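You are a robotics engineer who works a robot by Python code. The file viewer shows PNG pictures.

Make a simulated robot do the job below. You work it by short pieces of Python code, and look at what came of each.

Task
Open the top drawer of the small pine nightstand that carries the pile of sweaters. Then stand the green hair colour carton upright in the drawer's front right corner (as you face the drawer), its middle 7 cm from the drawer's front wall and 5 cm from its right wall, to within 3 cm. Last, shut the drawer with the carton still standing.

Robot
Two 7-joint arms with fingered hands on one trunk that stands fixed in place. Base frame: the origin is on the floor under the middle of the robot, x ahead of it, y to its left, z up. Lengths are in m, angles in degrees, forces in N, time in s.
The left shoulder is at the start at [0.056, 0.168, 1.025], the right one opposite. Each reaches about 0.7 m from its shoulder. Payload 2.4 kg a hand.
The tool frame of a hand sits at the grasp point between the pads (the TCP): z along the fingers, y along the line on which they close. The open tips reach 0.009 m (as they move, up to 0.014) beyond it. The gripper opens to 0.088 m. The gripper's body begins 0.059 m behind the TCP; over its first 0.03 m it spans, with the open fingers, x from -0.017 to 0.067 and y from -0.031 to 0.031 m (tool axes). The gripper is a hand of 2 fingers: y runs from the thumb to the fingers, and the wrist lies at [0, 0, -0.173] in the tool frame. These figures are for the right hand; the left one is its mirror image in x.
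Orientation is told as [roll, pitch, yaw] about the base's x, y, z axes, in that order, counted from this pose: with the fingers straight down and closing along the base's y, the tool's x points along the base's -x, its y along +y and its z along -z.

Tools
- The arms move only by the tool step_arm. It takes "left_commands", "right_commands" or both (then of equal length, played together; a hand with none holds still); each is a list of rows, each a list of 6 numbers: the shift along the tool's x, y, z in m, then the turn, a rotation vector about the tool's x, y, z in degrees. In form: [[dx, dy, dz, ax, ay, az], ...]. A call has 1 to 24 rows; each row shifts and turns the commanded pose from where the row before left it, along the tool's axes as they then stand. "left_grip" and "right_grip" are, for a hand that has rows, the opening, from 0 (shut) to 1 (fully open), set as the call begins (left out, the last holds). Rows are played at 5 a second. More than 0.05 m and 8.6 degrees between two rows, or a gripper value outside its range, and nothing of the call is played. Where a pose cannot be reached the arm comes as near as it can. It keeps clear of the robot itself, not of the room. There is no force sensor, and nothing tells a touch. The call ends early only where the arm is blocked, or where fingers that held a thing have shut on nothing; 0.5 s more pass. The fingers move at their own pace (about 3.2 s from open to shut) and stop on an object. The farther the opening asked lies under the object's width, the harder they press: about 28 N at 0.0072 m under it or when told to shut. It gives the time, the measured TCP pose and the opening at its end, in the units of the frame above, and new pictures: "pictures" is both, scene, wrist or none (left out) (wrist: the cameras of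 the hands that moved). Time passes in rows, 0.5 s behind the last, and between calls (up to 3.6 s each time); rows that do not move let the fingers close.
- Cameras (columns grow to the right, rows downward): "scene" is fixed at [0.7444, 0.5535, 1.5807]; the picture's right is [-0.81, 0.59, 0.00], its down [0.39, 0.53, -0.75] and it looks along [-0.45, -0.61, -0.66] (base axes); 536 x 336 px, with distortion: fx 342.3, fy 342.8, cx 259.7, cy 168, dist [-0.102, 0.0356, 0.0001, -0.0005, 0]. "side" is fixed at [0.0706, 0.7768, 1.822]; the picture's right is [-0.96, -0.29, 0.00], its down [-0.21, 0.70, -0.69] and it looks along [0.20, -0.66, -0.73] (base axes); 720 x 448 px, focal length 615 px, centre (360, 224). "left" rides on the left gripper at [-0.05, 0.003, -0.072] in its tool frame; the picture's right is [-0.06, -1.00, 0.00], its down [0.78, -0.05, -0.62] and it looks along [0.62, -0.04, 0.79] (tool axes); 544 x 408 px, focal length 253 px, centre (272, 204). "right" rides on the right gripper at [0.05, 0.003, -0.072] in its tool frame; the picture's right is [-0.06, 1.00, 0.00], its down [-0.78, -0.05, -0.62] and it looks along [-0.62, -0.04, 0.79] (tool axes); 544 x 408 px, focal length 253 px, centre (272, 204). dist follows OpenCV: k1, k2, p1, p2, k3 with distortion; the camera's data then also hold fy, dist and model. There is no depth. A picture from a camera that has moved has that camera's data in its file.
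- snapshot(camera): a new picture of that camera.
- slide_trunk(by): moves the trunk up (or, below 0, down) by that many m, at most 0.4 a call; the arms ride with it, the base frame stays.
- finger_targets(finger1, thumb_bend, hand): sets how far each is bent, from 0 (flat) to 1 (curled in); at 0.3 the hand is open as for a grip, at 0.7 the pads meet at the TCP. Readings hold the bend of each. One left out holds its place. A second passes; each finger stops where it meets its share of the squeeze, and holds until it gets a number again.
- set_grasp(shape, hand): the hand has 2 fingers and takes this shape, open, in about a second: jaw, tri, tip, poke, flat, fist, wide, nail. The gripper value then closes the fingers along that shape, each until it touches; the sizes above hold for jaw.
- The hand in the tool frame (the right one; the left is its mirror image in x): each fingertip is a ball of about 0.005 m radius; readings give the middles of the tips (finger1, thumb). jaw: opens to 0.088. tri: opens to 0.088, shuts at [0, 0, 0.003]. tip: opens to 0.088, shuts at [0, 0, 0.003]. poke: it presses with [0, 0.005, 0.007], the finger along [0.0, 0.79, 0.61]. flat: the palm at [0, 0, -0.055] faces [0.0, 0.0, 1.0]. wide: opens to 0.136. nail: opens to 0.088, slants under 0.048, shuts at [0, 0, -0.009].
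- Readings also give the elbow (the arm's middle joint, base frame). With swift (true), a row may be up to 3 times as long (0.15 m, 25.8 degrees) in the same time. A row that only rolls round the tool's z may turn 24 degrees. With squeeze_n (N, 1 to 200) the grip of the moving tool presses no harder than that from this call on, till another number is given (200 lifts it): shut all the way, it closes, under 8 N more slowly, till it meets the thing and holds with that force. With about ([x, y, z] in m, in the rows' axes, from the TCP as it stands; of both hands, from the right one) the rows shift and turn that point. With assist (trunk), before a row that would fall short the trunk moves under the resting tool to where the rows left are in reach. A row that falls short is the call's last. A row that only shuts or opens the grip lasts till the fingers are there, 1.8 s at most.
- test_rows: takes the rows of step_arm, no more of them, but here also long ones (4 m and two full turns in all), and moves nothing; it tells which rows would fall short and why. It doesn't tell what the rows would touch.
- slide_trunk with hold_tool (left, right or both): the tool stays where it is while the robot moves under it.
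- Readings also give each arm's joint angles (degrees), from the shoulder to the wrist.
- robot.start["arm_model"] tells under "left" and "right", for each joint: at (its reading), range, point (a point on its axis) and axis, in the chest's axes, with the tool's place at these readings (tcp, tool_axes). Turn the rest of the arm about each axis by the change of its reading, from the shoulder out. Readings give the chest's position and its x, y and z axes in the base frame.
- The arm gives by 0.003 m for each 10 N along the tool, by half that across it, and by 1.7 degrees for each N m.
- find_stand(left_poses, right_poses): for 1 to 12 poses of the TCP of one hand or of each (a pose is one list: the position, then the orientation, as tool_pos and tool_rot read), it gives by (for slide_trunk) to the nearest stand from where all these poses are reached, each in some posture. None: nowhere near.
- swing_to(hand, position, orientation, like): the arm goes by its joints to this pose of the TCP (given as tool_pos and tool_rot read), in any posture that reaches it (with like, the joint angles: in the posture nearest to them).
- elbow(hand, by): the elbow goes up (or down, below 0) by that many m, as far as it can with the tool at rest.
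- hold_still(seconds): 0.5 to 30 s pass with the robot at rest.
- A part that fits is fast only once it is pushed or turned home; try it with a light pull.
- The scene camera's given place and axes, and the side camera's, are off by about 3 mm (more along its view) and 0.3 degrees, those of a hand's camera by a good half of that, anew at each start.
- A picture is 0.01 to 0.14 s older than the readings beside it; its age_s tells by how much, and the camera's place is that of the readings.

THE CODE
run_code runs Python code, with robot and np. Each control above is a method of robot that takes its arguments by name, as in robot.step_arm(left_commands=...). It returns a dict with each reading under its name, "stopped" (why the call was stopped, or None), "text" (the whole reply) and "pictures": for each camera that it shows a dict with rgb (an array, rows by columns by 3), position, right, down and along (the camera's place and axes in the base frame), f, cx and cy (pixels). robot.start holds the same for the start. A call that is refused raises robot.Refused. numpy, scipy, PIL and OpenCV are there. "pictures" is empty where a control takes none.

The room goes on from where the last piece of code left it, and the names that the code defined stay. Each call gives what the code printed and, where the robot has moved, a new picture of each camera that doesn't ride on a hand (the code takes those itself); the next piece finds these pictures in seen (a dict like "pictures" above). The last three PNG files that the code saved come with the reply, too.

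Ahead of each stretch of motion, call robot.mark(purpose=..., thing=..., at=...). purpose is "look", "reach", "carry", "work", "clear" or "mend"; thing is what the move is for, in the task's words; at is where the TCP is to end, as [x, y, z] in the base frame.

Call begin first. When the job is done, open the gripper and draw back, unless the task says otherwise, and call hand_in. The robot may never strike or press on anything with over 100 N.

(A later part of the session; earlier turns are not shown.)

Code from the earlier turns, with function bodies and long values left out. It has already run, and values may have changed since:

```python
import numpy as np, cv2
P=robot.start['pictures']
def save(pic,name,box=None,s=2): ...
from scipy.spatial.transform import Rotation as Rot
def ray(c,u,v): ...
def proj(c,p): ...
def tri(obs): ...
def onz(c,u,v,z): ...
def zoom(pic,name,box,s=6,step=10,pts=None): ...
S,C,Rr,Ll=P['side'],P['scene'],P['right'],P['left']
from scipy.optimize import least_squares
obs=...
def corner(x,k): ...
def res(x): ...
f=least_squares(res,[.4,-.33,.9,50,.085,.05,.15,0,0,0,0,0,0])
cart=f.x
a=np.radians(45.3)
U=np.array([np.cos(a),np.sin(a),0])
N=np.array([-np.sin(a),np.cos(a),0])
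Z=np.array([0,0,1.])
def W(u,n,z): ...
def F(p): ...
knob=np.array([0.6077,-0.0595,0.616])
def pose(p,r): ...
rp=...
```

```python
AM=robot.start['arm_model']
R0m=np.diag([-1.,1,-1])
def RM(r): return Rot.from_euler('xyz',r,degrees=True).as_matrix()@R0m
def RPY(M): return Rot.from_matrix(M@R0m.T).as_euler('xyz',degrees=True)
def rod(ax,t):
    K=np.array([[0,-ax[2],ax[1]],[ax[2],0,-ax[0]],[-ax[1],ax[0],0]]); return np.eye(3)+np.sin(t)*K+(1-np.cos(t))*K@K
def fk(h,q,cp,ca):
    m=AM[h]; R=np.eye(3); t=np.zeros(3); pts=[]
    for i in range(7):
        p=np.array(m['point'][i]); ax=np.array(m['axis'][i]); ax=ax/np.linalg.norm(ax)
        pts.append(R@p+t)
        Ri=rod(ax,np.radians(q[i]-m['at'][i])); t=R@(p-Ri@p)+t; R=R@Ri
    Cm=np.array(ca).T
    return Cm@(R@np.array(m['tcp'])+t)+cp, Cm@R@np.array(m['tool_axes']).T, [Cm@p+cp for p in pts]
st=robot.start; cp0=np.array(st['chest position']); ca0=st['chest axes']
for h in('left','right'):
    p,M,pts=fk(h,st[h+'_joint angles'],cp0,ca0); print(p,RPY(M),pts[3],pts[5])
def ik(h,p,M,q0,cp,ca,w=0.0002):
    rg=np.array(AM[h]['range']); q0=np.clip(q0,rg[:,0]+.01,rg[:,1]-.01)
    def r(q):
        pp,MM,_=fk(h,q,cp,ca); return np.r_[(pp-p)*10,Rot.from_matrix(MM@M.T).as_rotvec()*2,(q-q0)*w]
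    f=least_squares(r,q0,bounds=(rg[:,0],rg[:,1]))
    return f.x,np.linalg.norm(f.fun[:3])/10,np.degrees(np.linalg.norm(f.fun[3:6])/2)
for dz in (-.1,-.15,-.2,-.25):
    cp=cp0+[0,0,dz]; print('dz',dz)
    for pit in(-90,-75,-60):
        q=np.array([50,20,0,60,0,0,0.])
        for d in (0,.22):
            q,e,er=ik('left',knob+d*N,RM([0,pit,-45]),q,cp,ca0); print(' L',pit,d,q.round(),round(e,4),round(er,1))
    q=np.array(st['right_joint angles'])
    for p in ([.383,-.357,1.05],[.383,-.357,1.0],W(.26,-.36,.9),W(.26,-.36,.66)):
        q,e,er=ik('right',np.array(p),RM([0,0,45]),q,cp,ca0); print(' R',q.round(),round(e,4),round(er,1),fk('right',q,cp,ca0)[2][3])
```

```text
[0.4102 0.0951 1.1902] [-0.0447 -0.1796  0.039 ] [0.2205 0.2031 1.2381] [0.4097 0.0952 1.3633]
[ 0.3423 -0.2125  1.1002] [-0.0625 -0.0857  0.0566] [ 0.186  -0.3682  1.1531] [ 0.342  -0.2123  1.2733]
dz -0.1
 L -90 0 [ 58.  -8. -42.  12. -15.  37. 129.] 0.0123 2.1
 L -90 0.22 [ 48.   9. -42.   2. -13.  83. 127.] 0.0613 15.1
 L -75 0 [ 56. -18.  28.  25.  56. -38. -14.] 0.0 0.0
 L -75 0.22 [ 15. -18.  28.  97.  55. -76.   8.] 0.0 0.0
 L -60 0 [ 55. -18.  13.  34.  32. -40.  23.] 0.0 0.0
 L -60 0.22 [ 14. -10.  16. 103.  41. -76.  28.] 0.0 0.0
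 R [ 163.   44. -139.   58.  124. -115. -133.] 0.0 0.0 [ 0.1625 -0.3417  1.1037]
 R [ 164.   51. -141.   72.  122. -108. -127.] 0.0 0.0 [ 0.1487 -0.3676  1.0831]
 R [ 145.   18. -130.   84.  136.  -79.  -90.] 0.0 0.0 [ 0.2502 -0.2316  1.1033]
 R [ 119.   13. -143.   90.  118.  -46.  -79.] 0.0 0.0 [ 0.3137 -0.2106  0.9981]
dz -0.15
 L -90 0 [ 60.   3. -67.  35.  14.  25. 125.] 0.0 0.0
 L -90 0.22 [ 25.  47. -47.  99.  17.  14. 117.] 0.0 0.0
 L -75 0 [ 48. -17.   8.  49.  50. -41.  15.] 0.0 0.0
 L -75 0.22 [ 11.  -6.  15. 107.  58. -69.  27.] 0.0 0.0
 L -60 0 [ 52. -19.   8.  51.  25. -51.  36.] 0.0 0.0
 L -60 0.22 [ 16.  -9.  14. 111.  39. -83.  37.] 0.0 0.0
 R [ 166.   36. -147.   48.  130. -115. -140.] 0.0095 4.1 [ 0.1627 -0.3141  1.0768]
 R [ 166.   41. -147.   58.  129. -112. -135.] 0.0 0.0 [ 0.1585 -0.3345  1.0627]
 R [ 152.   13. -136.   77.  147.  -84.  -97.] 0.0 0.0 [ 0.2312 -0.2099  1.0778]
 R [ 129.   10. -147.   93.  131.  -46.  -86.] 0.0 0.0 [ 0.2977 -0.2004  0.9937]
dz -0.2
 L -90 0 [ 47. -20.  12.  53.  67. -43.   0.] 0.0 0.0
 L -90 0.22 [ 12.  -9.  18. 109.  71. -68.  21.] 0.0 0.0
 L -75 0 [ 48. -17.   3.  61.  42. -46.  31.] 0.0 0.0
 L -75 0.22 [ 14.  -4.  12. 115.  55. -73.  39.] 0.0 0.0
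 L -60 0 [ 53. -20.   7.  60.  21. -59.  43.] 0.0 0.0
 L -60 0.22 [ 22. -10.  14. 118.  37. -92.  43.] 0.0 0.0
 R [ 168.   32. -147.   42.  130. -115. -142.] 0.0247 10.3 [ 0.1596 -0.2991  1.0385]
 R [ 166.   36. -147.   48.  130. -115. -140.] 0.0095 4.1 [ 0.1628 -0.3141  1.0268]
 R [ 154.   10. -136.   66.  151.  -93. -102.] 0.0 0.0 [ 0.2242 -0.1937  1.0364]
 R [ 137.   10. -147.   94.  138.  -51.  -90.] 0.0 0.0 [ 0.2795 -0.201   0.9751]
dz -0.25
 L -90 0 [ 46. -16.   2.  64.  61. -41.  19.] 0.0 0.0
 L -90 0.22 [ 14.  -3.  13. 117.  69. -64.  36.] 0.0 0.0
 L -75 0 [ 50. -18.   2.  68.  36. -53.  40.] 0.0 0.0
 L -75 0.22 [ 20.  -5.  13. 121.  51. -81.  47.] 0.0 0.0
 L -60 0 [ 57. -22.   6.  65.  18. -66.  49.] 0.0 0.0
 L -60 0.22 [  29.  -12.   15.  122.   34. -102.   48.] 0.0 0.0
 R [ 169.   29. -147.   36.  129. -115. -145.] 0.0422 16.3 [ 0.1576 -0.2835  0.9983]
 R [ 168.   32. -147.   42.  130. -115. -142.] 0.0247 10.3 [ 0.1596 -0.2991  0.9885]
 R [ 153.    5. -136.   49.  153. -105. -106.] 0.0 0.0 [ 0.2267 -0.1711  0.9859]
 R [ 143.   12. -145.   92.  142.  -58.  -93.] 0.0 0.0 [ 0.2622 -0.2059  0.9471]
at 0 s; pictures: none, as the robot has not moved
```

```python
from scipy.spatial.transform import Slerp
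from scipy.interpolate import BPoly
cur=dict(robot.start)
def getpose(h): return np.array(cur[h+'_tool_pos'],float),RM(cur[h+'_tool_rot'])
def ease(n,k=.25):
    t=(np.arange(n)+.5)/n; v=np.minimum(1,np.minimum(t,1-t)/k); s=np.cumsum(v); return s/s[-1]
def path(p0,M0,ctrl,M1,n,r0=0,r1=1,k=.25):
    pts=np.array([p0]+[np.array(c,float) for c in ctrl]); B=BPoly(pts[:,None,:],[0,1])
    tt=np.linspace(0,1,400); xs=B(tt); L=np.r_[0,np.cumsum(np.linalg.norm(np.diff(xs,axis=0),axis=1))]
    sl=Slerp([0,1],Rot.from_matrix([M0,M1])); out=[]
    for s in ease(n,k):
        t=np.interp(s*L[-1],L,tt) if L[-1]>1e-9 else s
        out.append((B(t),sl(np.clip((s-r0)/(r1-r0),0,1)).as_matrix()))
    return out
def rows(p0,M0,ps):
    r=[]
    for p,M in ps:
        r.append([float(x) for x in np.r_[M0.T@(p-p0),Rot.from_matrix(M0.T@M).as_rotvec(degrees=True)]]); p0,M0=p,M
    return r
def mx(r): r=np.array(r); return np.linalg.norm(r[:,:3],axis=1).max().round(4),np.linalg.norm(r[:,3:],axis=1).max().round(2)
def show(r):
    global cur
    cur.update({k:v for k,v in r.items() if k!='pictures'}); print(r['text'])
def sim(h,ps,dz=0,every=2):
    q=np.array(cur[h+'_joint angles'],float); cp=np.array(cur['chest position'])+[0,0,dz]
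    for i,(p,M) in enumerate(ps):
        q,e,er=ik(h,p,M,q,cp,cur['chest axes'])
        if i%every==0 or i==len(ps)-1: print(i,F(p),q.round(),round(e,4),round(er,1),'elb',fk(h,q,cp,cur['chest axes'])[2][3])
DZ=.17
ML=RM([0,-70,-44.7]); MR=RM([0,0,45.2])
pl,Ml=getpose('left'); pr,Mr=getpose('right')
preL=knob-0.085*ML[:,2]+Z*DZ
gR=np.array([cart[0],cart[1],1.001])
n=16
psL=path(pl,Ml,[np.array([.50,.09,1.05]),preL],ML,n)
psR=path(pr,Mr,[gR+Z*.10,gR+Z*.10,gR+Z*.09,gR],MR,n,r1=.65)
rl=rows(pl,Ml,psL); rr=rows(pr,Mr,psR); print(mx(rl),mx(rr))
sim('left',psL); sim('right',psR,every=1); print(F(gR))
t=robot.test_rows(left_commands=rl,right_commands=rr); print(t)
```

```text
(np.float64(0.0344), np.float64(6.79)) (np.float64(0.0192), np.float64(5.79))
0 [ 0.3594 -0.2304  1.1844] [ 152.   12. -119.   50.  -41.  114.  -56.] 0.0 0.0 elb [0.2235 0.2031 1.2358]
2 [ 0.3701 -0.244   1.1547] [ 152.   18. -119.   62.  -44.  101.  -56.] 0.0 0.0 elb [0.2224 0.2291 1.2307]
4 [ 0.3844 -0.2698  1.0974] [ 149.   26. -119.   80.  -52.   80.  -55.] 0.0 0.0 elb [0.2257 0.2658 1.2132]
6 [ 0.3929 -0.2976  1.0351] [ 144.   32. -121.   94.  -64.   58.  -53.] 0.0 0.0 elb [0.2353 0.2903 1.1883]
8 [ 0.3957 -0.3253  0.9723] [ 137.   33. -126.  102.  -83.   36.  -46.] 0.0 0.0 elb [0.2516 0.2987 1.1608]
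10 [ 0.3941 -0.3529  0.9093] [ 119.   36. -121.  103. -121.   25.  -28.] 0.0 0.0 elb [0.2779 0.3081 1.0952]
12 [ 0.3893 -0.3786  0.8504] [  94.   37. -104.   96. -153.   20.  -23.] 0.0 0.0 elb [0.2869 0.309  1.0005]
14 [ 0.3857 -0.3922  0.819 ] [  79.   34.  -93.   89. -164.   14.  -28.] 0.0 0.0 elb [0.2809 0.2989 0.9469]
15 [ 0.3852 -0.3939  0.8151] [  77.   34.  -91.   88. -164.   13.  -30.] 0.0 0.0 elb [0.2793 0.2969 0.9393]
0 [ 0.0884 -0.3999  1.0985] [ 144.   54.  -98.   97.  122. -115.  -42.] 0.0 0.0 elb [ 0.1845 -0.3693  1.1529]
1 [ 0.0847 -0.4061  1.0987] [ 145.   54.  -99.   97.  122. -115.  -46.] 0.0 0.0 elb [ 0.1815 -0.371   1.1531]
2 [ 0.0786 -0.4164  1.0989] [ 147.   55. -102.   95.  121. -115.  -52.] 0.0 0.0 elb [ 0.1769 -0.3736  1.1536]
3 [ 0.0701 -0.4309  1.0991] [ 149.   56. -106.   93.  120. -115.  -62.] 0.0 0.0 elb [ 0.1712 -0.3764  1.1542]
4 [ 0.0603 -0.4475  1.0994] [ 151.   57. -110.   90.  119. -115.  -72.] 0.0 0.0 elb [ 0.1659 -0.3788  1.1549]
5 [ 0.0505 -0.4641  1.0996] [ 153.   57. -113.   87.  118. -115.  -83.] 0.0 0.0 elb [ 0.1621 -0.3803  1.1556]
6 [ 0.0407 -0.4807  1.0994] [ 154.   57. -116.   83.  116. -115.  -94.] 0.0 0.0 elb [ 0.1597 -0.3812  1.156 ]
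7 [ 0.0309 -0.4972  1.0984] [ 154.   57. -119.   80.  115. -115. -104.] 0.0 0.0 elb [ 0.159  -0.3819  1.1556]
8 [ 0.0215 -0.5132  1.0938] [ 153.   58. -119.   77.  113. -115. -114.] 0.0 0.0 elb [ 0.1598 -0.3837  1.1518]
9 [ 0.0166 -0.5215  1.0779] [ 152.   60. -120.   78.  111. -113. -120.] 0.0 0.0 elb [ 0.1582 -0.3895  1.1429]
10 [ 0.0158 -0.5229  1.0587] [ 151.   62. -120.   81.  110. -111. -119.] 0.0 0.0 elb [ 0.155  -0.3957  1.1334]
11 [ 0.0156 -0.5231  1.0395] [ 150.   65. -121.   84.  109. -109. -118.] 0.0 0.0 elb [ 0.1518 -0.4011  1.1243]
12 [ 0.0156 -0.5231  1.0227] [ 149.   66. -122.   87.  108. -107. -117.] 0.0 0.0 elb [ 0.1493 -0.4052  1.1166]
13 [ 0.0156 -0.5231  1.0106] [ 148.   67. -122.   89.  107. -105. -117.] 0.0 0.0 elb [ 0.1477 -0.4078  1.1114]
14 [ 0.0156 -0.5231  1.0034] [ 148.   68. -123.   90.  107. -104. -116.] 0.0 0.0 elb [ 0.1468 -0.4092  1.1083]
15 [ 0.0156 -0.5231  1.001 ] [ 147.   68. -123.   90.  107. -104. -116.] 0.0 0.0 elb [ 0.1465 -0.4097  1.1073]
[ 0.0156 -0.5231  1.001 ]
{'stopped': None, 'text': 'every row is in reach\nleft fingertips at the last pose, as now bent (base frame): [[0.586, 0.031, 0.815], [0.517, -0.039, 0.815]]\nright fingertips at the last pose, as now bent (base frame): [[0.347, -0.32, 0.998], [0.417, -0.389, 0.999]]', 'every row is in reach': '', 'left fingertips at the last pose, as now bent (base frame)': [[0.586, 0.031, 0.815], [0.517, -0.039, 0.815]], 'right fingertips at the last pose, as now bent (base frame)': [[0.347, -0.32, 0.998], [0.417, -0.389, 0.999]], 'pictures': {}}
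at 0 s; pictures: scene, side
```

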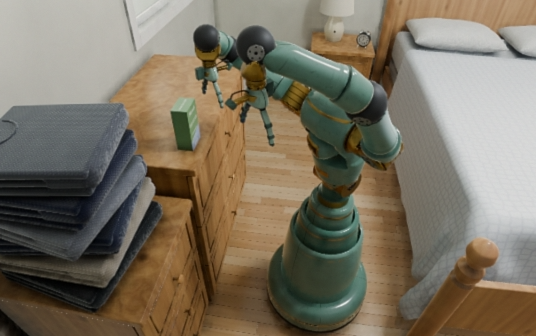

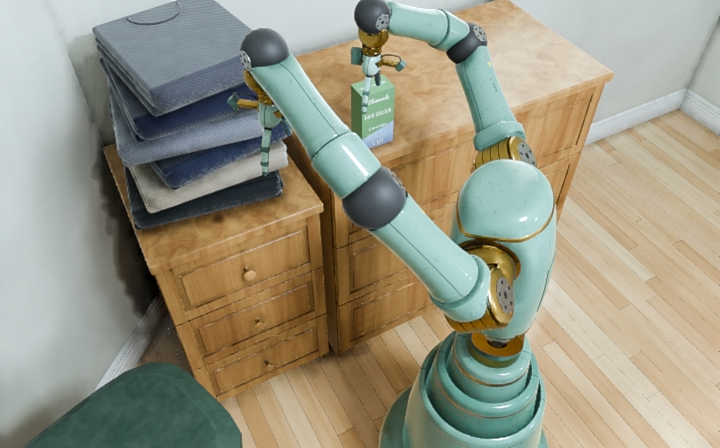

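```python
def ikj(h,p,M,q0,cp,ca,j,val):
    def r(q):
        pp,MM,_=fk(h,q,cp,ca); return np.r_[(pp-p)*10,Rot.from_matrix(MM@M.T).as_rotvec()*2,(q[j]-val)*.02]
    f=least_squares(r,q0); return f.x,np.linalg.norm(f.fun)
cp=cp0+[0,0,-.17]
for pit in (-80,-65):
  M=RM([0,pit,-44.7]); q00=np.array([48,-17,8,49,50,-41,15.])
  for j3 in (20,0,-20,-40,-60,-80):
    q=q00.copy(); s=''
    for d in (0,.11,.22):
        q,e=ikj('left',knob+d*N,M,q,cp,ca0,2,j3)
        if d==0:q00=q.copy()
        s+=str(q.round())+' '
    print(pit,j3,s,fk('left',q,cp,ca0)[2][3].round(2))
```

```text
-80 20 [ 48. -23.  20.  52.  48. -46.   7.] [ 28. -23.  20.  89.  46. -66.  16.] [ 13. -12.  20. 109.  59. -73.  23.]  [0.1  0.12 0.59]
-80 0 [ 46. -14.   0.  52.  60. -38.  16.] [ 25.  -6.   0.  89.  57. -51.  30.] [  9.  12.  -0. 109.  71. -49.  36.]  [0.09 0.23 0.59]
-80 -20 [ 48.  -5. -20.  52.  74. -28.  23.] [ 28.  12. -20.  89.  65. -34.  43.] [ 13.  35. -20. 109.  78. -26.  46.]  [0.1  0.31 0.63]
-80 -40 [ 53.   3. -40.  52.  91. -18.  26.] [ 36.  25. -40.  89.  68. -19.  58.] [ 24.  49. -40. 109.  78.  -9.  58.]  [0.13 0.36 0.68]
-80 -60 [ 60.   9. -60.  52. 121.  -9.  15.] [ 48.  34. -60.  89.  47.  -6.  94.] [ 38.  56. -60. 109. -64.  -3. 208.]  [0.15 0.38 0.71]
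-80 -80 [ 68.  12. -80.  52. 211.  -6. -58.] [  61.   37.  -80.   89.  304.   -8. -152.] [  53.   59.  -80.  109.  281.  -13. -130.]  [0.17 0.39 0.74]
-65 20 [ 52. -25.  20.  56.  22. -53.  27.] [ 33. -26.  20.  92.  25. -75.  27.] [ 18. -15.  20. 114.  40. -86.  32.]  [0.13 0.11 0.6 ]
-65 0 [ 50. -16.   0.  56.  33. -48.  39.] [ 29.  -8.   0.  92.  37. -65.  44.] [ 14.  11.  -0. 114.  52. -66.  52.]  [0.11 0.22 0.59]
-65 -20 [ 52.  -6. -20.  56.  45. -41.  51.] [ 33.  11. -20.  92.  46. -52.  62.] [ 18.  35. -20. 114.  56. -44.  71.]  [0.12 0.32 0.64]
-65 -40 [ 57.   3. -40.  56.  55. -33.  63.] [ 41.  25. -40.  92.  50. -38.  79.] [ 29.  50. -40. 114.  53. -30.  88.]  [0.14 0.36 0.69]
-65 -60 [ 64.   9. -60.  56.  64. -24.  74.] [ 53.  34. -60.  92.  48. -27.  97.] [ 44.  57. -60. 114.  43. -20. 107.]  [0.16 0.38 0.73]
-65 -80 [ 73.  12. -80.  56.  72. -15.  85.] [ 67.  38. -80.  92.  37. -19. 121.] [ 60.  60. -80. 114.  23. -15. 133.]  [0.18 0.39 0.76]
at 0 s; pictures: none, as the robot has not moved
```

```python
psR=path(pr,Mr,[gR+Z*.085,gR+Z*.085,gR+Z*.07,gR],MR,13,r1=.65)
rr=rows(pr,Mr,psR); print(mx(rr))
for p,M in psR: print(F(p),RPY(M).round())
assert mx(rr)[1]<8.6
robot.mark(purpose='reach',thing='green hair colour carton',at=gR.tolist())
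r=robot.step_arm(right_commands=rr,right_grip=1.0,pictures='wrist'); show(r)
pic=r['pictures']['right']; Rg=pic
zoom(pic,'a.png',(0,0,544,408),s=2,step=40,pts=[corner(cart,k) for k in [(1,1,1),(1,-1,1),(-1,1,1),(-1,-1,1),(1,1,0),(1,-1,0)]])
```

```text
(np.float64(0.0223), np.float64(7.12))
[ 0.0879 -0.4007  1.0982] [0. 0. 1.]
[ 0.0827 -0.4096  1.0973] [0. 0. 4.]
[ 0.074  -0.4243  1.0958] [ 0.  0. 10.]
[ 0.0627 -0.4434  1.0939] [ 0.  0. 17.]
[ 0.0514 -0.4625  1.0917] [ 0.  0. 24.]
[ 0.0401 -0.4816  1.0892] [ 0.  0. 31.]
[ 0.0289 -0.5005  1.0853] [ 0.  0. 38.]
[ 0.019  -0.5173  1.0753] [ 0.  0. 45.]
[ 0.0159 -0.5225  1.0542] [ 0.  0. 45.]
[ 0.0156 -0.5231  1.0319] [ 0.  0. 45.]
[ 0.0156 -0.5231  1.0147] [ 0.  0. 45.]
[ 0.0156 -0.5231  1.0044] [ 0.  0. 45.]
[ 0.0156 -0.5231  1.001 ] [ 0.  0. 45.]
clock: 3.6
left_tool_pos: [0.4143, 0.0934, 1.1878]
left_tool_rot: [0.0, 0.1, 0.0]
left_opening: 0.0882
left_shape: jaw
left_bend: [0.3, 0.3]
left_fingertips: [[0.0004, 0.0495, 0.0032], [0.0, -0.0501, 0.0029]]
left_joint angles: [153.3, 12.5, -119.0, 49.6, -40.4, 115.1, -55.7]
left_elbow: [0.2231, 0.1999, 1.2384]
right_tool_pos: [0.3823, -0.3535, 1.0026]
right_tool_rot: [-0.1, 0.2, 45.2]
right_opening: 0.0879
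right_shape: jaw
right_bend: [0.3, 0.3]
right_fingertips: [[-0.0003, 0.0487, 0.0035], [0.0005, -0.0505, 0.0028]]
right_joint angles: [142.7, 69.6, -115.0, 91.9, 105.1, -106.5, -114.2]
right_elbow: [0.149, -0.4147, 1.0982]
right joints allow a turn about the tool's z of: [290.0, -50.0]
trunk travel left (down, up): [-0.257, 0.593]
chest position: [0.0395, -0.0006, 1.0271]
chest axes: [[0.9893, 0.0002, -0.1461], [0.0, 1.0, 0.0013], [0.1461, -0.0012, 0.9893]]
at 4 s; pictures: scene, side, a.png
```

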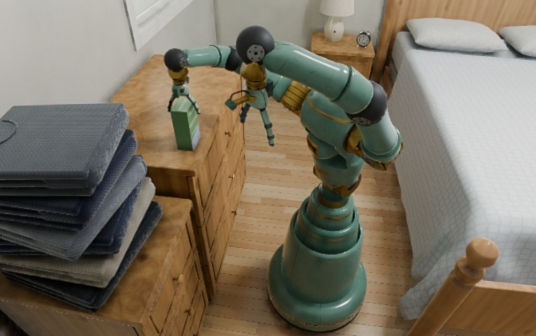

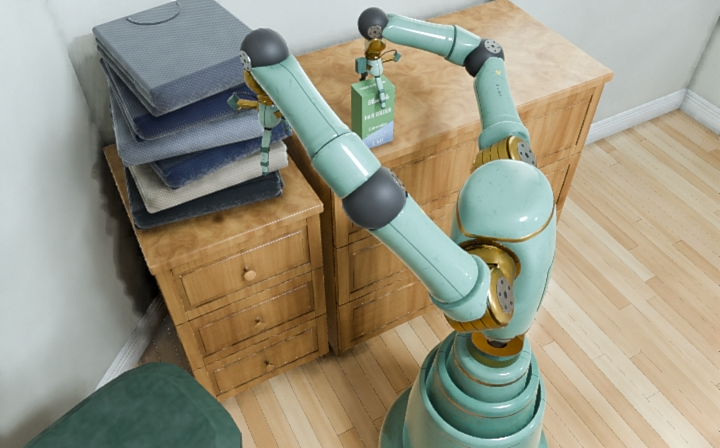

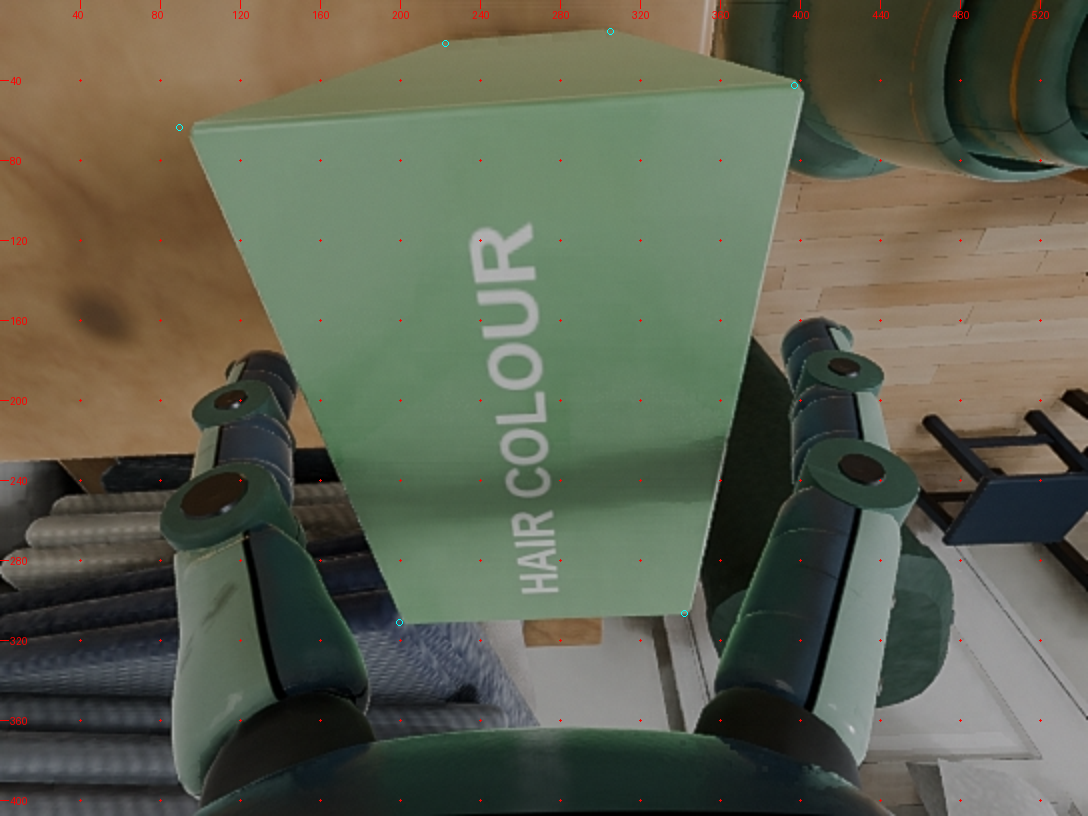

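```python
print(Rg['position'],F(cur['right_tool_pos']),F(cart[:3]))
robot.mark(purpose='reach',thing='green hair colour carton',at=gR.tolist())
r=robot.step_arm(right_commands=[[0,0,0,0,0,0]],right_grip=0.0,squeeze_n=15,pictures='wrist'); show(r)
Rg2=r['pictures']['right']
zoom(Rg2,'a.png',(0,0,544,408),s=2,step=40,pts=[corner(cart,k) for k in [(1,1,1),(1,-1,1),(-1,1,1),(-1,-1,1),(1,1,0),(1,-1,0)]])
ML=RM([0,-65,-44.7]); preL=knob-0.09*ML[:,2]+Z*DZ
qpre,e=ikj('left',preL,ML,np.array([45,3,-25,70,48,-42,58.]),cp0,ca0,2,-28); print(qpre,e,F(preL))
qs=np.array(cur['left_joint angles'])
for s in np.linspace(0,1,11):
    p,M,pts=fk('left',qs+(qpre-qs)*s,cp0,ca0); print(F(p).round(2),F(pts[5]).round(2),RPY(M).round())
```

```text
[ 0.3444 -0.3869  1.0739] [ 0.0176 -0.5204  1.0026] [ 0.0156 -0.5231  0.8693]
clock: 6.3
left_tool_pos: [0.4144, 0.0933, 1.1878]
left_tool_rot: [0.0, 0.1, 0.0]
left_opening: 0.0882
left_shape: jaw
left_bend: [0.3, 0.3]
left_fingertips: [[0.0004, 0.0495, 0.0032], [0.0, -0.0501, 0.0029]]
left_joint angles: [153.3, 12.5, -119.0, 49.6, -40.4, 115.1, -55.7]
left_elbow: [0.2231, 0.1999, 1.2384]
right_tool_pos: [0.3818, -0.3525, 1.0022]
right_tool_rot: [0.0, 0.2, 45.2]
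right_opening: 0.0468
right_shape: jaw
right_bend: [0.51, 0.47]
right_fingertips: [[0.0003, 0.0268, 0.0028], [0.0003, -0.0334, 0.003]]
right_joint angles: [142.7, 69.7, -115.0, 92.0, 105.1, -106.5, -114.1]
right_elbow: [0.1462, -0.4139, 1.0993]
right joints allow a turn about the tool's z of: [290.0, -50.0]
trunk travel left (down, up): [-0.257, 0.593]
chest position: [0.0396, -0.0007, 1.0271]
chest axes: [[0.9892, 0.0002, -0.1463], [0.0, 1.0, 0.0014], [0.1463, -0.0014, 0.9892]]
[ 42.4065  12.8305 -28.      89.6807  45.0569 -50.9771  72.5728] 5.198384224408996e-11 [ 0.3852 -0.3922  0.824 ]
[ 0.36 -0.22  1.19] [ 0.36 -0.22  1.36] [-0. -0. -0.]
[ 0.31 -0.3   1.14] [ 0.36 -0.27  1.3 ] [-20.   5.   2.]
[ 0.26 -0.36  1.12] [ 0.36 -0.3   1.24] [-40.  20.   5.]
[ 0.22 -0.39  1.12] [ 0.36 -0.32  1.19] [-59.  42.   5.]
[ 0.21 -0.42  1.14] [ 0.35 -0.33  1.14] [-90.  68. -11.]
[ 0.24 -0.45  1.15] [ 0.35 -0.33  1.09] [ 158.   71. -113.]
[ 0.28 -0.47  1.13] [ 0.35 -0.33  1.05] [ 124.   40. -137.]
[ 0.34 -0.47  1.08] [ 0.36 -0.31  1.02] [ 111.    6. -139.]
[ 0.38 -0.47  1.  ] [ 0.36 -0.29  0.98] [  98.  -28. -134.]
[ 0.39 -0.44  0.91] [ 0.38 -0.27  0.94] [  72.  -58. -113.]
[ 0.39 -0.39  0.82] [ 0.39 -0.24  0.9 ] [  0. -65. -45.]
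at 6 s; pictures: scene, side, a.png
```

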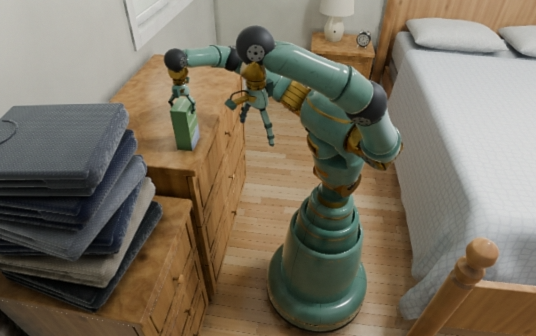

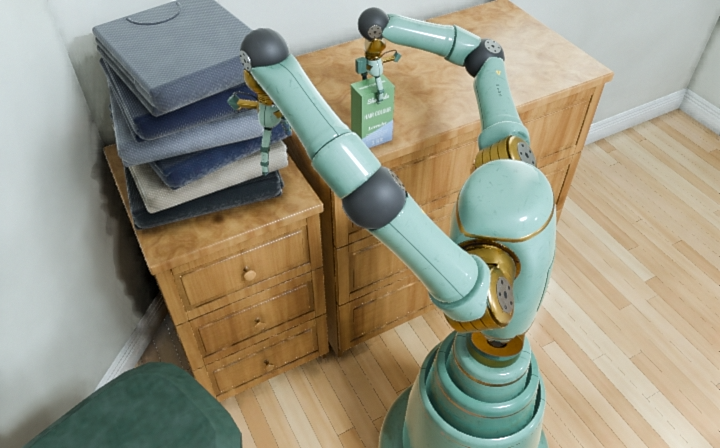

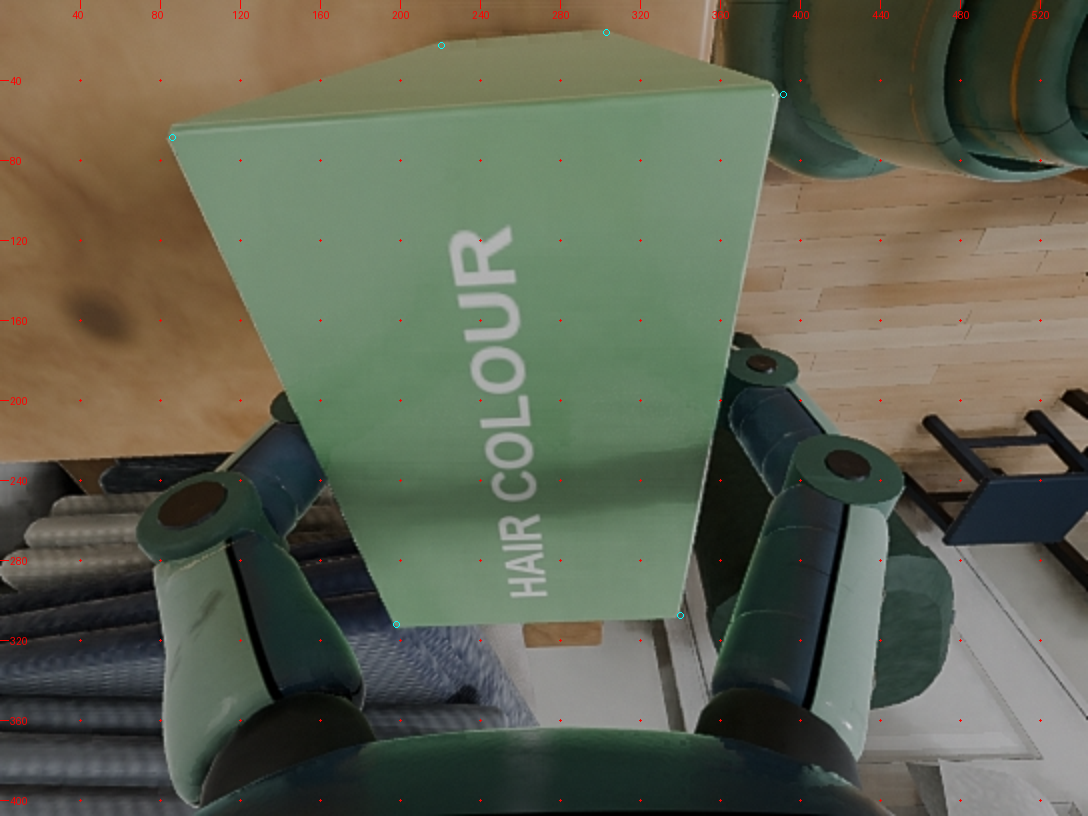

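```python
zgrip=cur['right_tool_pos'][2]
ML=RM([0,-70,-44.7]); preL=knob-0.09*ML[:,2]+Z*DZ
for j3 in(-30,-45):
    qpre,e=ikj('left',preL,ML,np.array([42,13,-28,90,-135,51,-107.]),cp0,ca0,2,j3); print(qpre,e,F(preL))
    for s in np.linspace(0,1,9):
        p,M,pts=fk('left',qs+(qpre-qs)*s,cp0,ca0); print(F(p).round(2),F(pts[5]).round(2),RPY(M).round())
pr,Mr=getpose('right')
hov=W(.17,-.34,1.075)
psR=path(pr,Mr,[pr+Z*.07,pr+Z*.07+N*.08,hov],MR,12); rr=rows(pr,Mr,psR); print(mx(rr)); sim('right',psR,every=1)
print(robot.test_rows(right_commands=rr)['text'])
```

```text
[  40.2606   15.3342  -30.       89.5019 -130.9397   42.2151 -109.8181] 2.255550487380007e-09 [ 0.3852 -0.3892  0.8168]
[ 0.36 -0.22  1.19] [ 0.36 -0.22  1.36] [-0. -0. -0.]
[ 0.36 -0.28  1.11] [ 0.37 -0.28  1.28] [ -2.  -0. -14.]
[ 0.36 -0.33  1.04] [ 0.37 -0.31  1.21] [ -6.  -4. -27.]
[ 0.34 -0.36  0.97] [ 0.36 -0.33  1.14] [-11. -12. -38.]
[ 0.32 -0.39  0.93] [ 0.36 -0.33  1.08] [-15. -23. -45.]
[ 0.31 -0.42  0.89] [ 0.36 -0.32  1.03] [-18. -36. -47.]
[ 0.31 -0.43  0.87] [ 0.37 -0.3   0.98] [-18. -50. -45.]
[ 0.34 -0.42  0.85] [ 0.38 -0.27  0.93] [-14. -62. -42.]
[ 0.39 -0.39  0.82] [ 0.39 -0.23  0.88] [ -0. -70. -45.]
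[  47.6643   24.4311  -45.       89.5004 -129.755    32.7784  -96.7267] 5.57530431401331e-11 [ 0.3852 -0.3892  0.8168]
[ 0.36 -0.22  1.19] [ 0.36 -0.22  1.36] [-0. -0. -0.]
[ 0.38 -0.28  1.11] [ 0.38 -0.27  1.29] [ -2.  -2. -10.]
[ 0.38 -0.32  1.04] [ 0.39 -0.3   1.21] [ -5.  -6. -20.]
[ 0.37 -0.36  0.97] [ 0.39 -0.31  1.14] [ -9. -13. -29.]
[ 0.36 -0.39  0.92] [ 0.39 -0.32  1.08] [-12. -23. -34.]
[ 0.35 -0.41  0.88] [ 0.39 -0.31  1.02] [-15. -34. -37.]
[ 0.35 -0.41  0.85] [ 0.38 -0.29  0.97] [-16. -47. -38.]
[ 0.36 -0.41  0.83] [ 0.39 -0.26  0.92] [-13. -59. -38.]
[ 0.39 -0.39  0.82] [ 0.39 -0.23  0.88] [ -0. -70. -45.]
(np.float64(0.0308), np.float64(0.02))
0 [ 0.018  -0.5192  1.0073] [ 143.   69. -115.   90.  105. -107. -115.] 0.0 0.0 elb [ 0.1509 -0.4103  1.1015]
1 [ 0.0182 -0.5166  1.0225] [ 144.   67. -114.   89.  106. -109. -115.] 0.0 0.0 elb [ 0.1523 -0.4077  1.1076]
2 [ 0.0208 -0.5038  1.0443] [ 146.   66. -113.   89.  109. -112. -112.] 0.0 0.0 elb [ 0.1524 -0.4044  1.1165]
3 [ 0.0304 -0.4792  1.0597] [ 148.   65. -112.   93.  112. -113. -107.] 0.0 0.0 elb [ 0.1523 -0.401   1.1249]
4 [ 0.0456 -0.4534  1.067 ] [ 149.   63. -111.   97.  116. -113. -100.] 0.0 0.0 elb [ 0.1554 -0.3959  1.1333]
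5 [ 0.0643 -0.4292  1.0706] [ 150.   60. -110.  100.  119. -111.  -94.] 0.0 0.0 elb [ 0.1619 -0.388   1.1431]
6 [ 0.0854 -0.4067  1.0725] [ 149.   56. -109.  101.  122. -108.  -89.] 0.0 0.0 elb [ 0.1712 -0.3769  1.154 ]
7 [ 0.1081 -0.3859  1.0736] [ 149.   51. -108.  102.  125. -105.  -85.] 0.0 0.0 elb [ 0.1825 -0.3625  1.1653]
8 [ 0.1322 -0.3666  1.0742] [ 148.   46. -107.  101.  127. -103.  -81.] 0.0 0.0 elb [ 0.1949 -0.3451  1.1761]
9 [ 0.1529 -0.3515  1.0747] [ 147.   42. -107.  100.  128. -101.  -79.] 0.0 0.0 elb [ 0.2057 -0.3284  1.1843]
10 [ 0.1657 -0.3428  1.0749] [ 147.   39. -106.   99.  129. -100.  -77.] 0.0 0.0 elb [ 0.2122 -0.3174  1.1887]
11 [ 0.17  -0.34   1.075] [ 146.   38. -106.   98.  129.  -99.  -77.] 0.0 0.0 elb [ 0.2143 -0.3136  1.19  ]
every row is in reach
right fingertips at the last pose, as now bent (base frame): [[0.342, -0.101, 1.072], [0.385, -0.143, 1.072]]
at 6 s; pictures: scene, side
```

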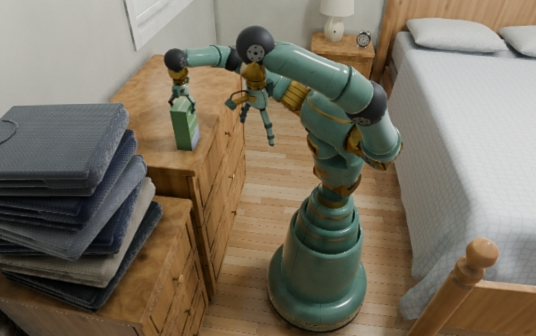

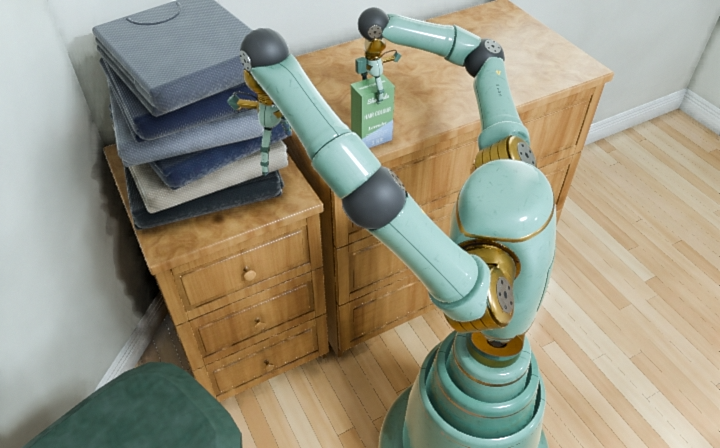

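```python
hov=W(.12,-.35,1.075)
psR=path(pr,Mr,[pr+Z*.07,pr+Z*.07+N*.08,hov],MR,11); rr=rows(pr,Mr,psR); print(mx(rr))
robot.mark(purpose='carry',thing='green hair colour carton',at=hov.tolist())
r=robot.step_arm(right_commands=rr,pictures='wrist'); show(r)
Rh=r['pictures']['right']; save(Rh,'a.png')
if r['stopped'] is None and r['right_opening']>.04:
    qpre,e=ikj('left',preL,ML,np.array([42,13,-28,90,-135,51,-107.]),cp0,ca0,2,-35)
    robot.mark(purpose='reach',thing='top drawer knob',at=preL.tolist())
    r=robot.swing_to(hand='left',position=preL.tolist(),orientation=[0,-70,-44.7],like=qpre.tolist()); show(r)
    L1=robot.snapshot(camera='left')['pictures']['left']
    zoom(L1,'b.png',(0,0,544,408),s=2,step=40,pts=[knob])
```

```text
(np.float64(0.0289), np.float64(0.02))
clock: 9.1
left_tool_pos: [0.4143, 0.0937, 1.1878]
left_tool_rot: [0.0, 0.1, 0.0]
left_opening: 0.0882
left_shape: jaw
left_bend: [0.3, 0.3]
left_fingertips: [[0.0004, 0.0495, 0.0032], [0.0, -0.0501, 0.0029]]
left_joint angles: [153.3, 12.4, -119.0, 49.6, -40.4, 115.1, -55.6]
left_elbow: [0.222, 0.2013, 1.2383]
right_tool_pos: [0.3325, -0.1629, 1.0767]
right_tool_rot: [-0.1, 0.2, 45.2]
right_opening: 0.0468
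right_shape: jaw
right_bend: [0.51, 0.47]
right_fingertips: [[0.0003, 0.0268, 0.0028], [0.0003, -0.0334, 0.003]]
right_joint angles: [152.1, 48.2, -108.5, 106.7, 129.6, -102.3, -78.3]
right_elbow: [0.1769, -0.353, 1.1795]
right joints allow a turn about the tool's z of: [260.0, -100.0]
trunk travel left (down, up): [-0.257, 0.593]
chest position: [0.0397, -0.0001, 1.027]
chest axes: [[0.9892, 0.0001, -0.1464], [0.0, 1.0, 0.0008], [0.1464, -0.0007, 0.9892]]
clock: 12.9
left_tool_pos: [0.5473, -0.0005, 0.8166]
left_tool_rot: [-0.6, -70.0, -44.3]
left_opening: 0.0882
left_shape: jaw
left_bend: [0.3, 0.3]
left_fingertips: [[0.0004, 0.0495, 0.0032], [0.0, -0.0501, 0.0029]]
left_joint angles: [42.9, 20.2, -36.4, 90.8, -130.1, 38.3, -103.6]
left_elbow: [0.2215, 0.2447, 0.8238]
right_tool_pos: [0.3325, -0.163, 1.0766]
right_tool_rot: [-0.1, 0.2, 45.2]
right_opening: 0.0468
right_shape: jaw
right_bend: [0.51, 0.47]
right_fingertips: [[0.0003, 0.0268, 0.0028], [0.0003, -0.0334, 0.003]]
right_joint angles: [152.1, 48.3, -108.5, 106.8, 129.6, -102.3, -78.3]
right_elbow: [0.1769, -0.353, 1.1795]
trunk travel left (down, up): [-0.257, 0.593]
chest position: [0.0397, 0.0001, 1.0271]
chest axes: [[0.9892, 0.0001, -0.1463], [0.0, 1.0, 0.0006], [0.1463, -0.0006, 0.9892]]
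at 13 s; pictures: scene, side, a.png, b.png
```

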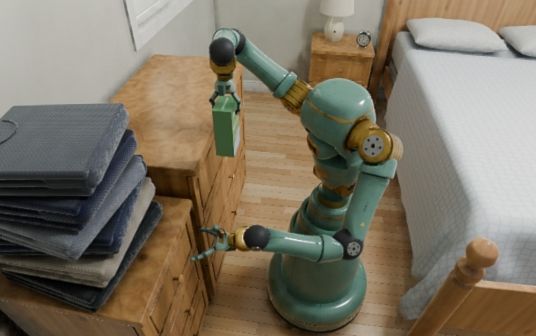

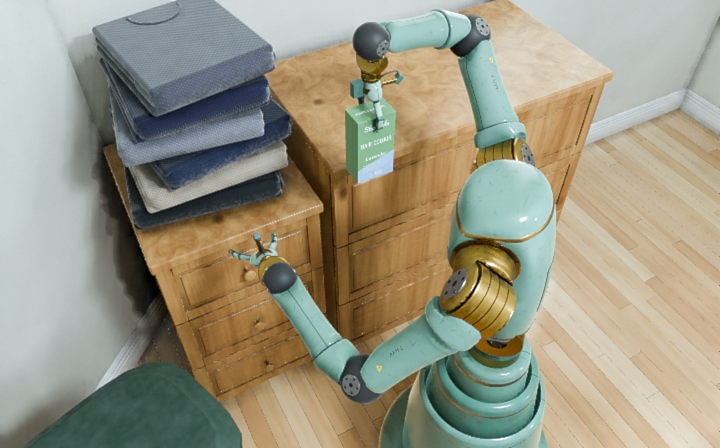

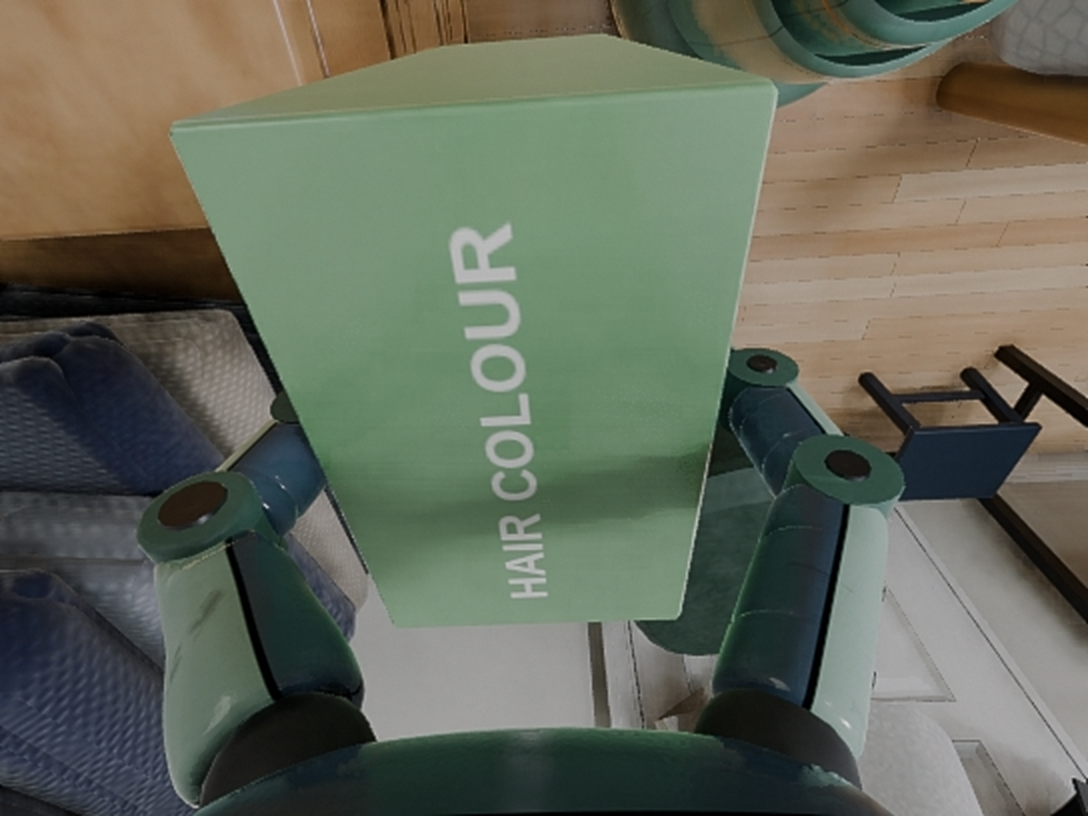

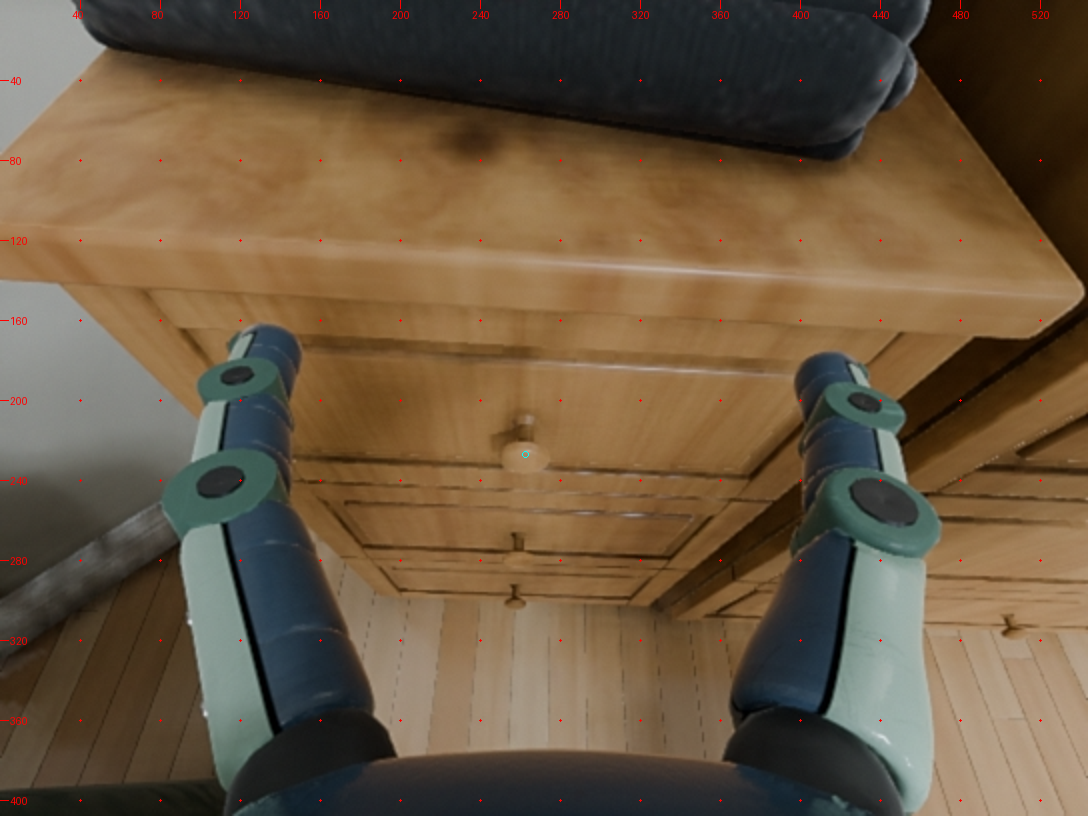

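```python
robot.mark(purpose='reach',thing='top drawer knob',at=(preL-Z*DZ).tolist())
r=robot.slide_trunk(by=-DZ); show(r)
L2=robot.snapshot(camera='left')['pictures']['left']
zoom(L2,'b.png',(0,0,544,408),s=2,step=40,pts=[knob])
u,v=proj(L2,knob).astype(int); zoom(L2,'c.png',(u-50,v-50,u+50,v+50),s=8,pts=[knob])
u,v=proj(L1,knob).astype(int); zoom(L1,'a.png',(u-30,v-30,u+30,v+30),s=12,pts=[knob])
```

```text
clock: 16.1
left_tool_pos: [0.5474, -0.0013, 0.6473]
left_tool_rot: [-0.8, -69.8, -43.9]
left_opening: 0.0882
left_shape: jaw
left_bend: [0.3, 0.3]
left_fingertips: [[0.0004, 0.0495, 0.0032], [0.0, -0.0501, 0.0029]]
left_joint angles: [49.5, 27.2, -42.0, 102.0, -137.8, 37.3, -89.4]
left_elbow: [0.2443, 0.2723, 0.6507]
right_tool_pos: [0.3319, -0.1618, 0.9056]
right_tool_rot: [0.0, 0.2, 45.2]
right_opening: 0.0468
right_shape: jaw
right_bend: [0.51, 0.47]
right_fingertips: [[0.0003, 0.0268, 0.0028], [0.0003, -0.0334, 0.003]]
right_joint angles: [139.3, 52.1, -75.8, 114.2, 127.7, -115.4, -61.8]
right_elbow: [0.2454, -0.366, 0.9558]
trunk travel left (down, up): [-0.087, 0.763]
chest position: [0.077, -0.0014, 0.8577]
chest axes: [[0.9561, 0.0001, -0.293], [0.0, 1.0, 0.0005], [0.293, -0.0005, 0.9561]]
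at 16 s; pictures: scene, side, b.png, c.png, a.png
```

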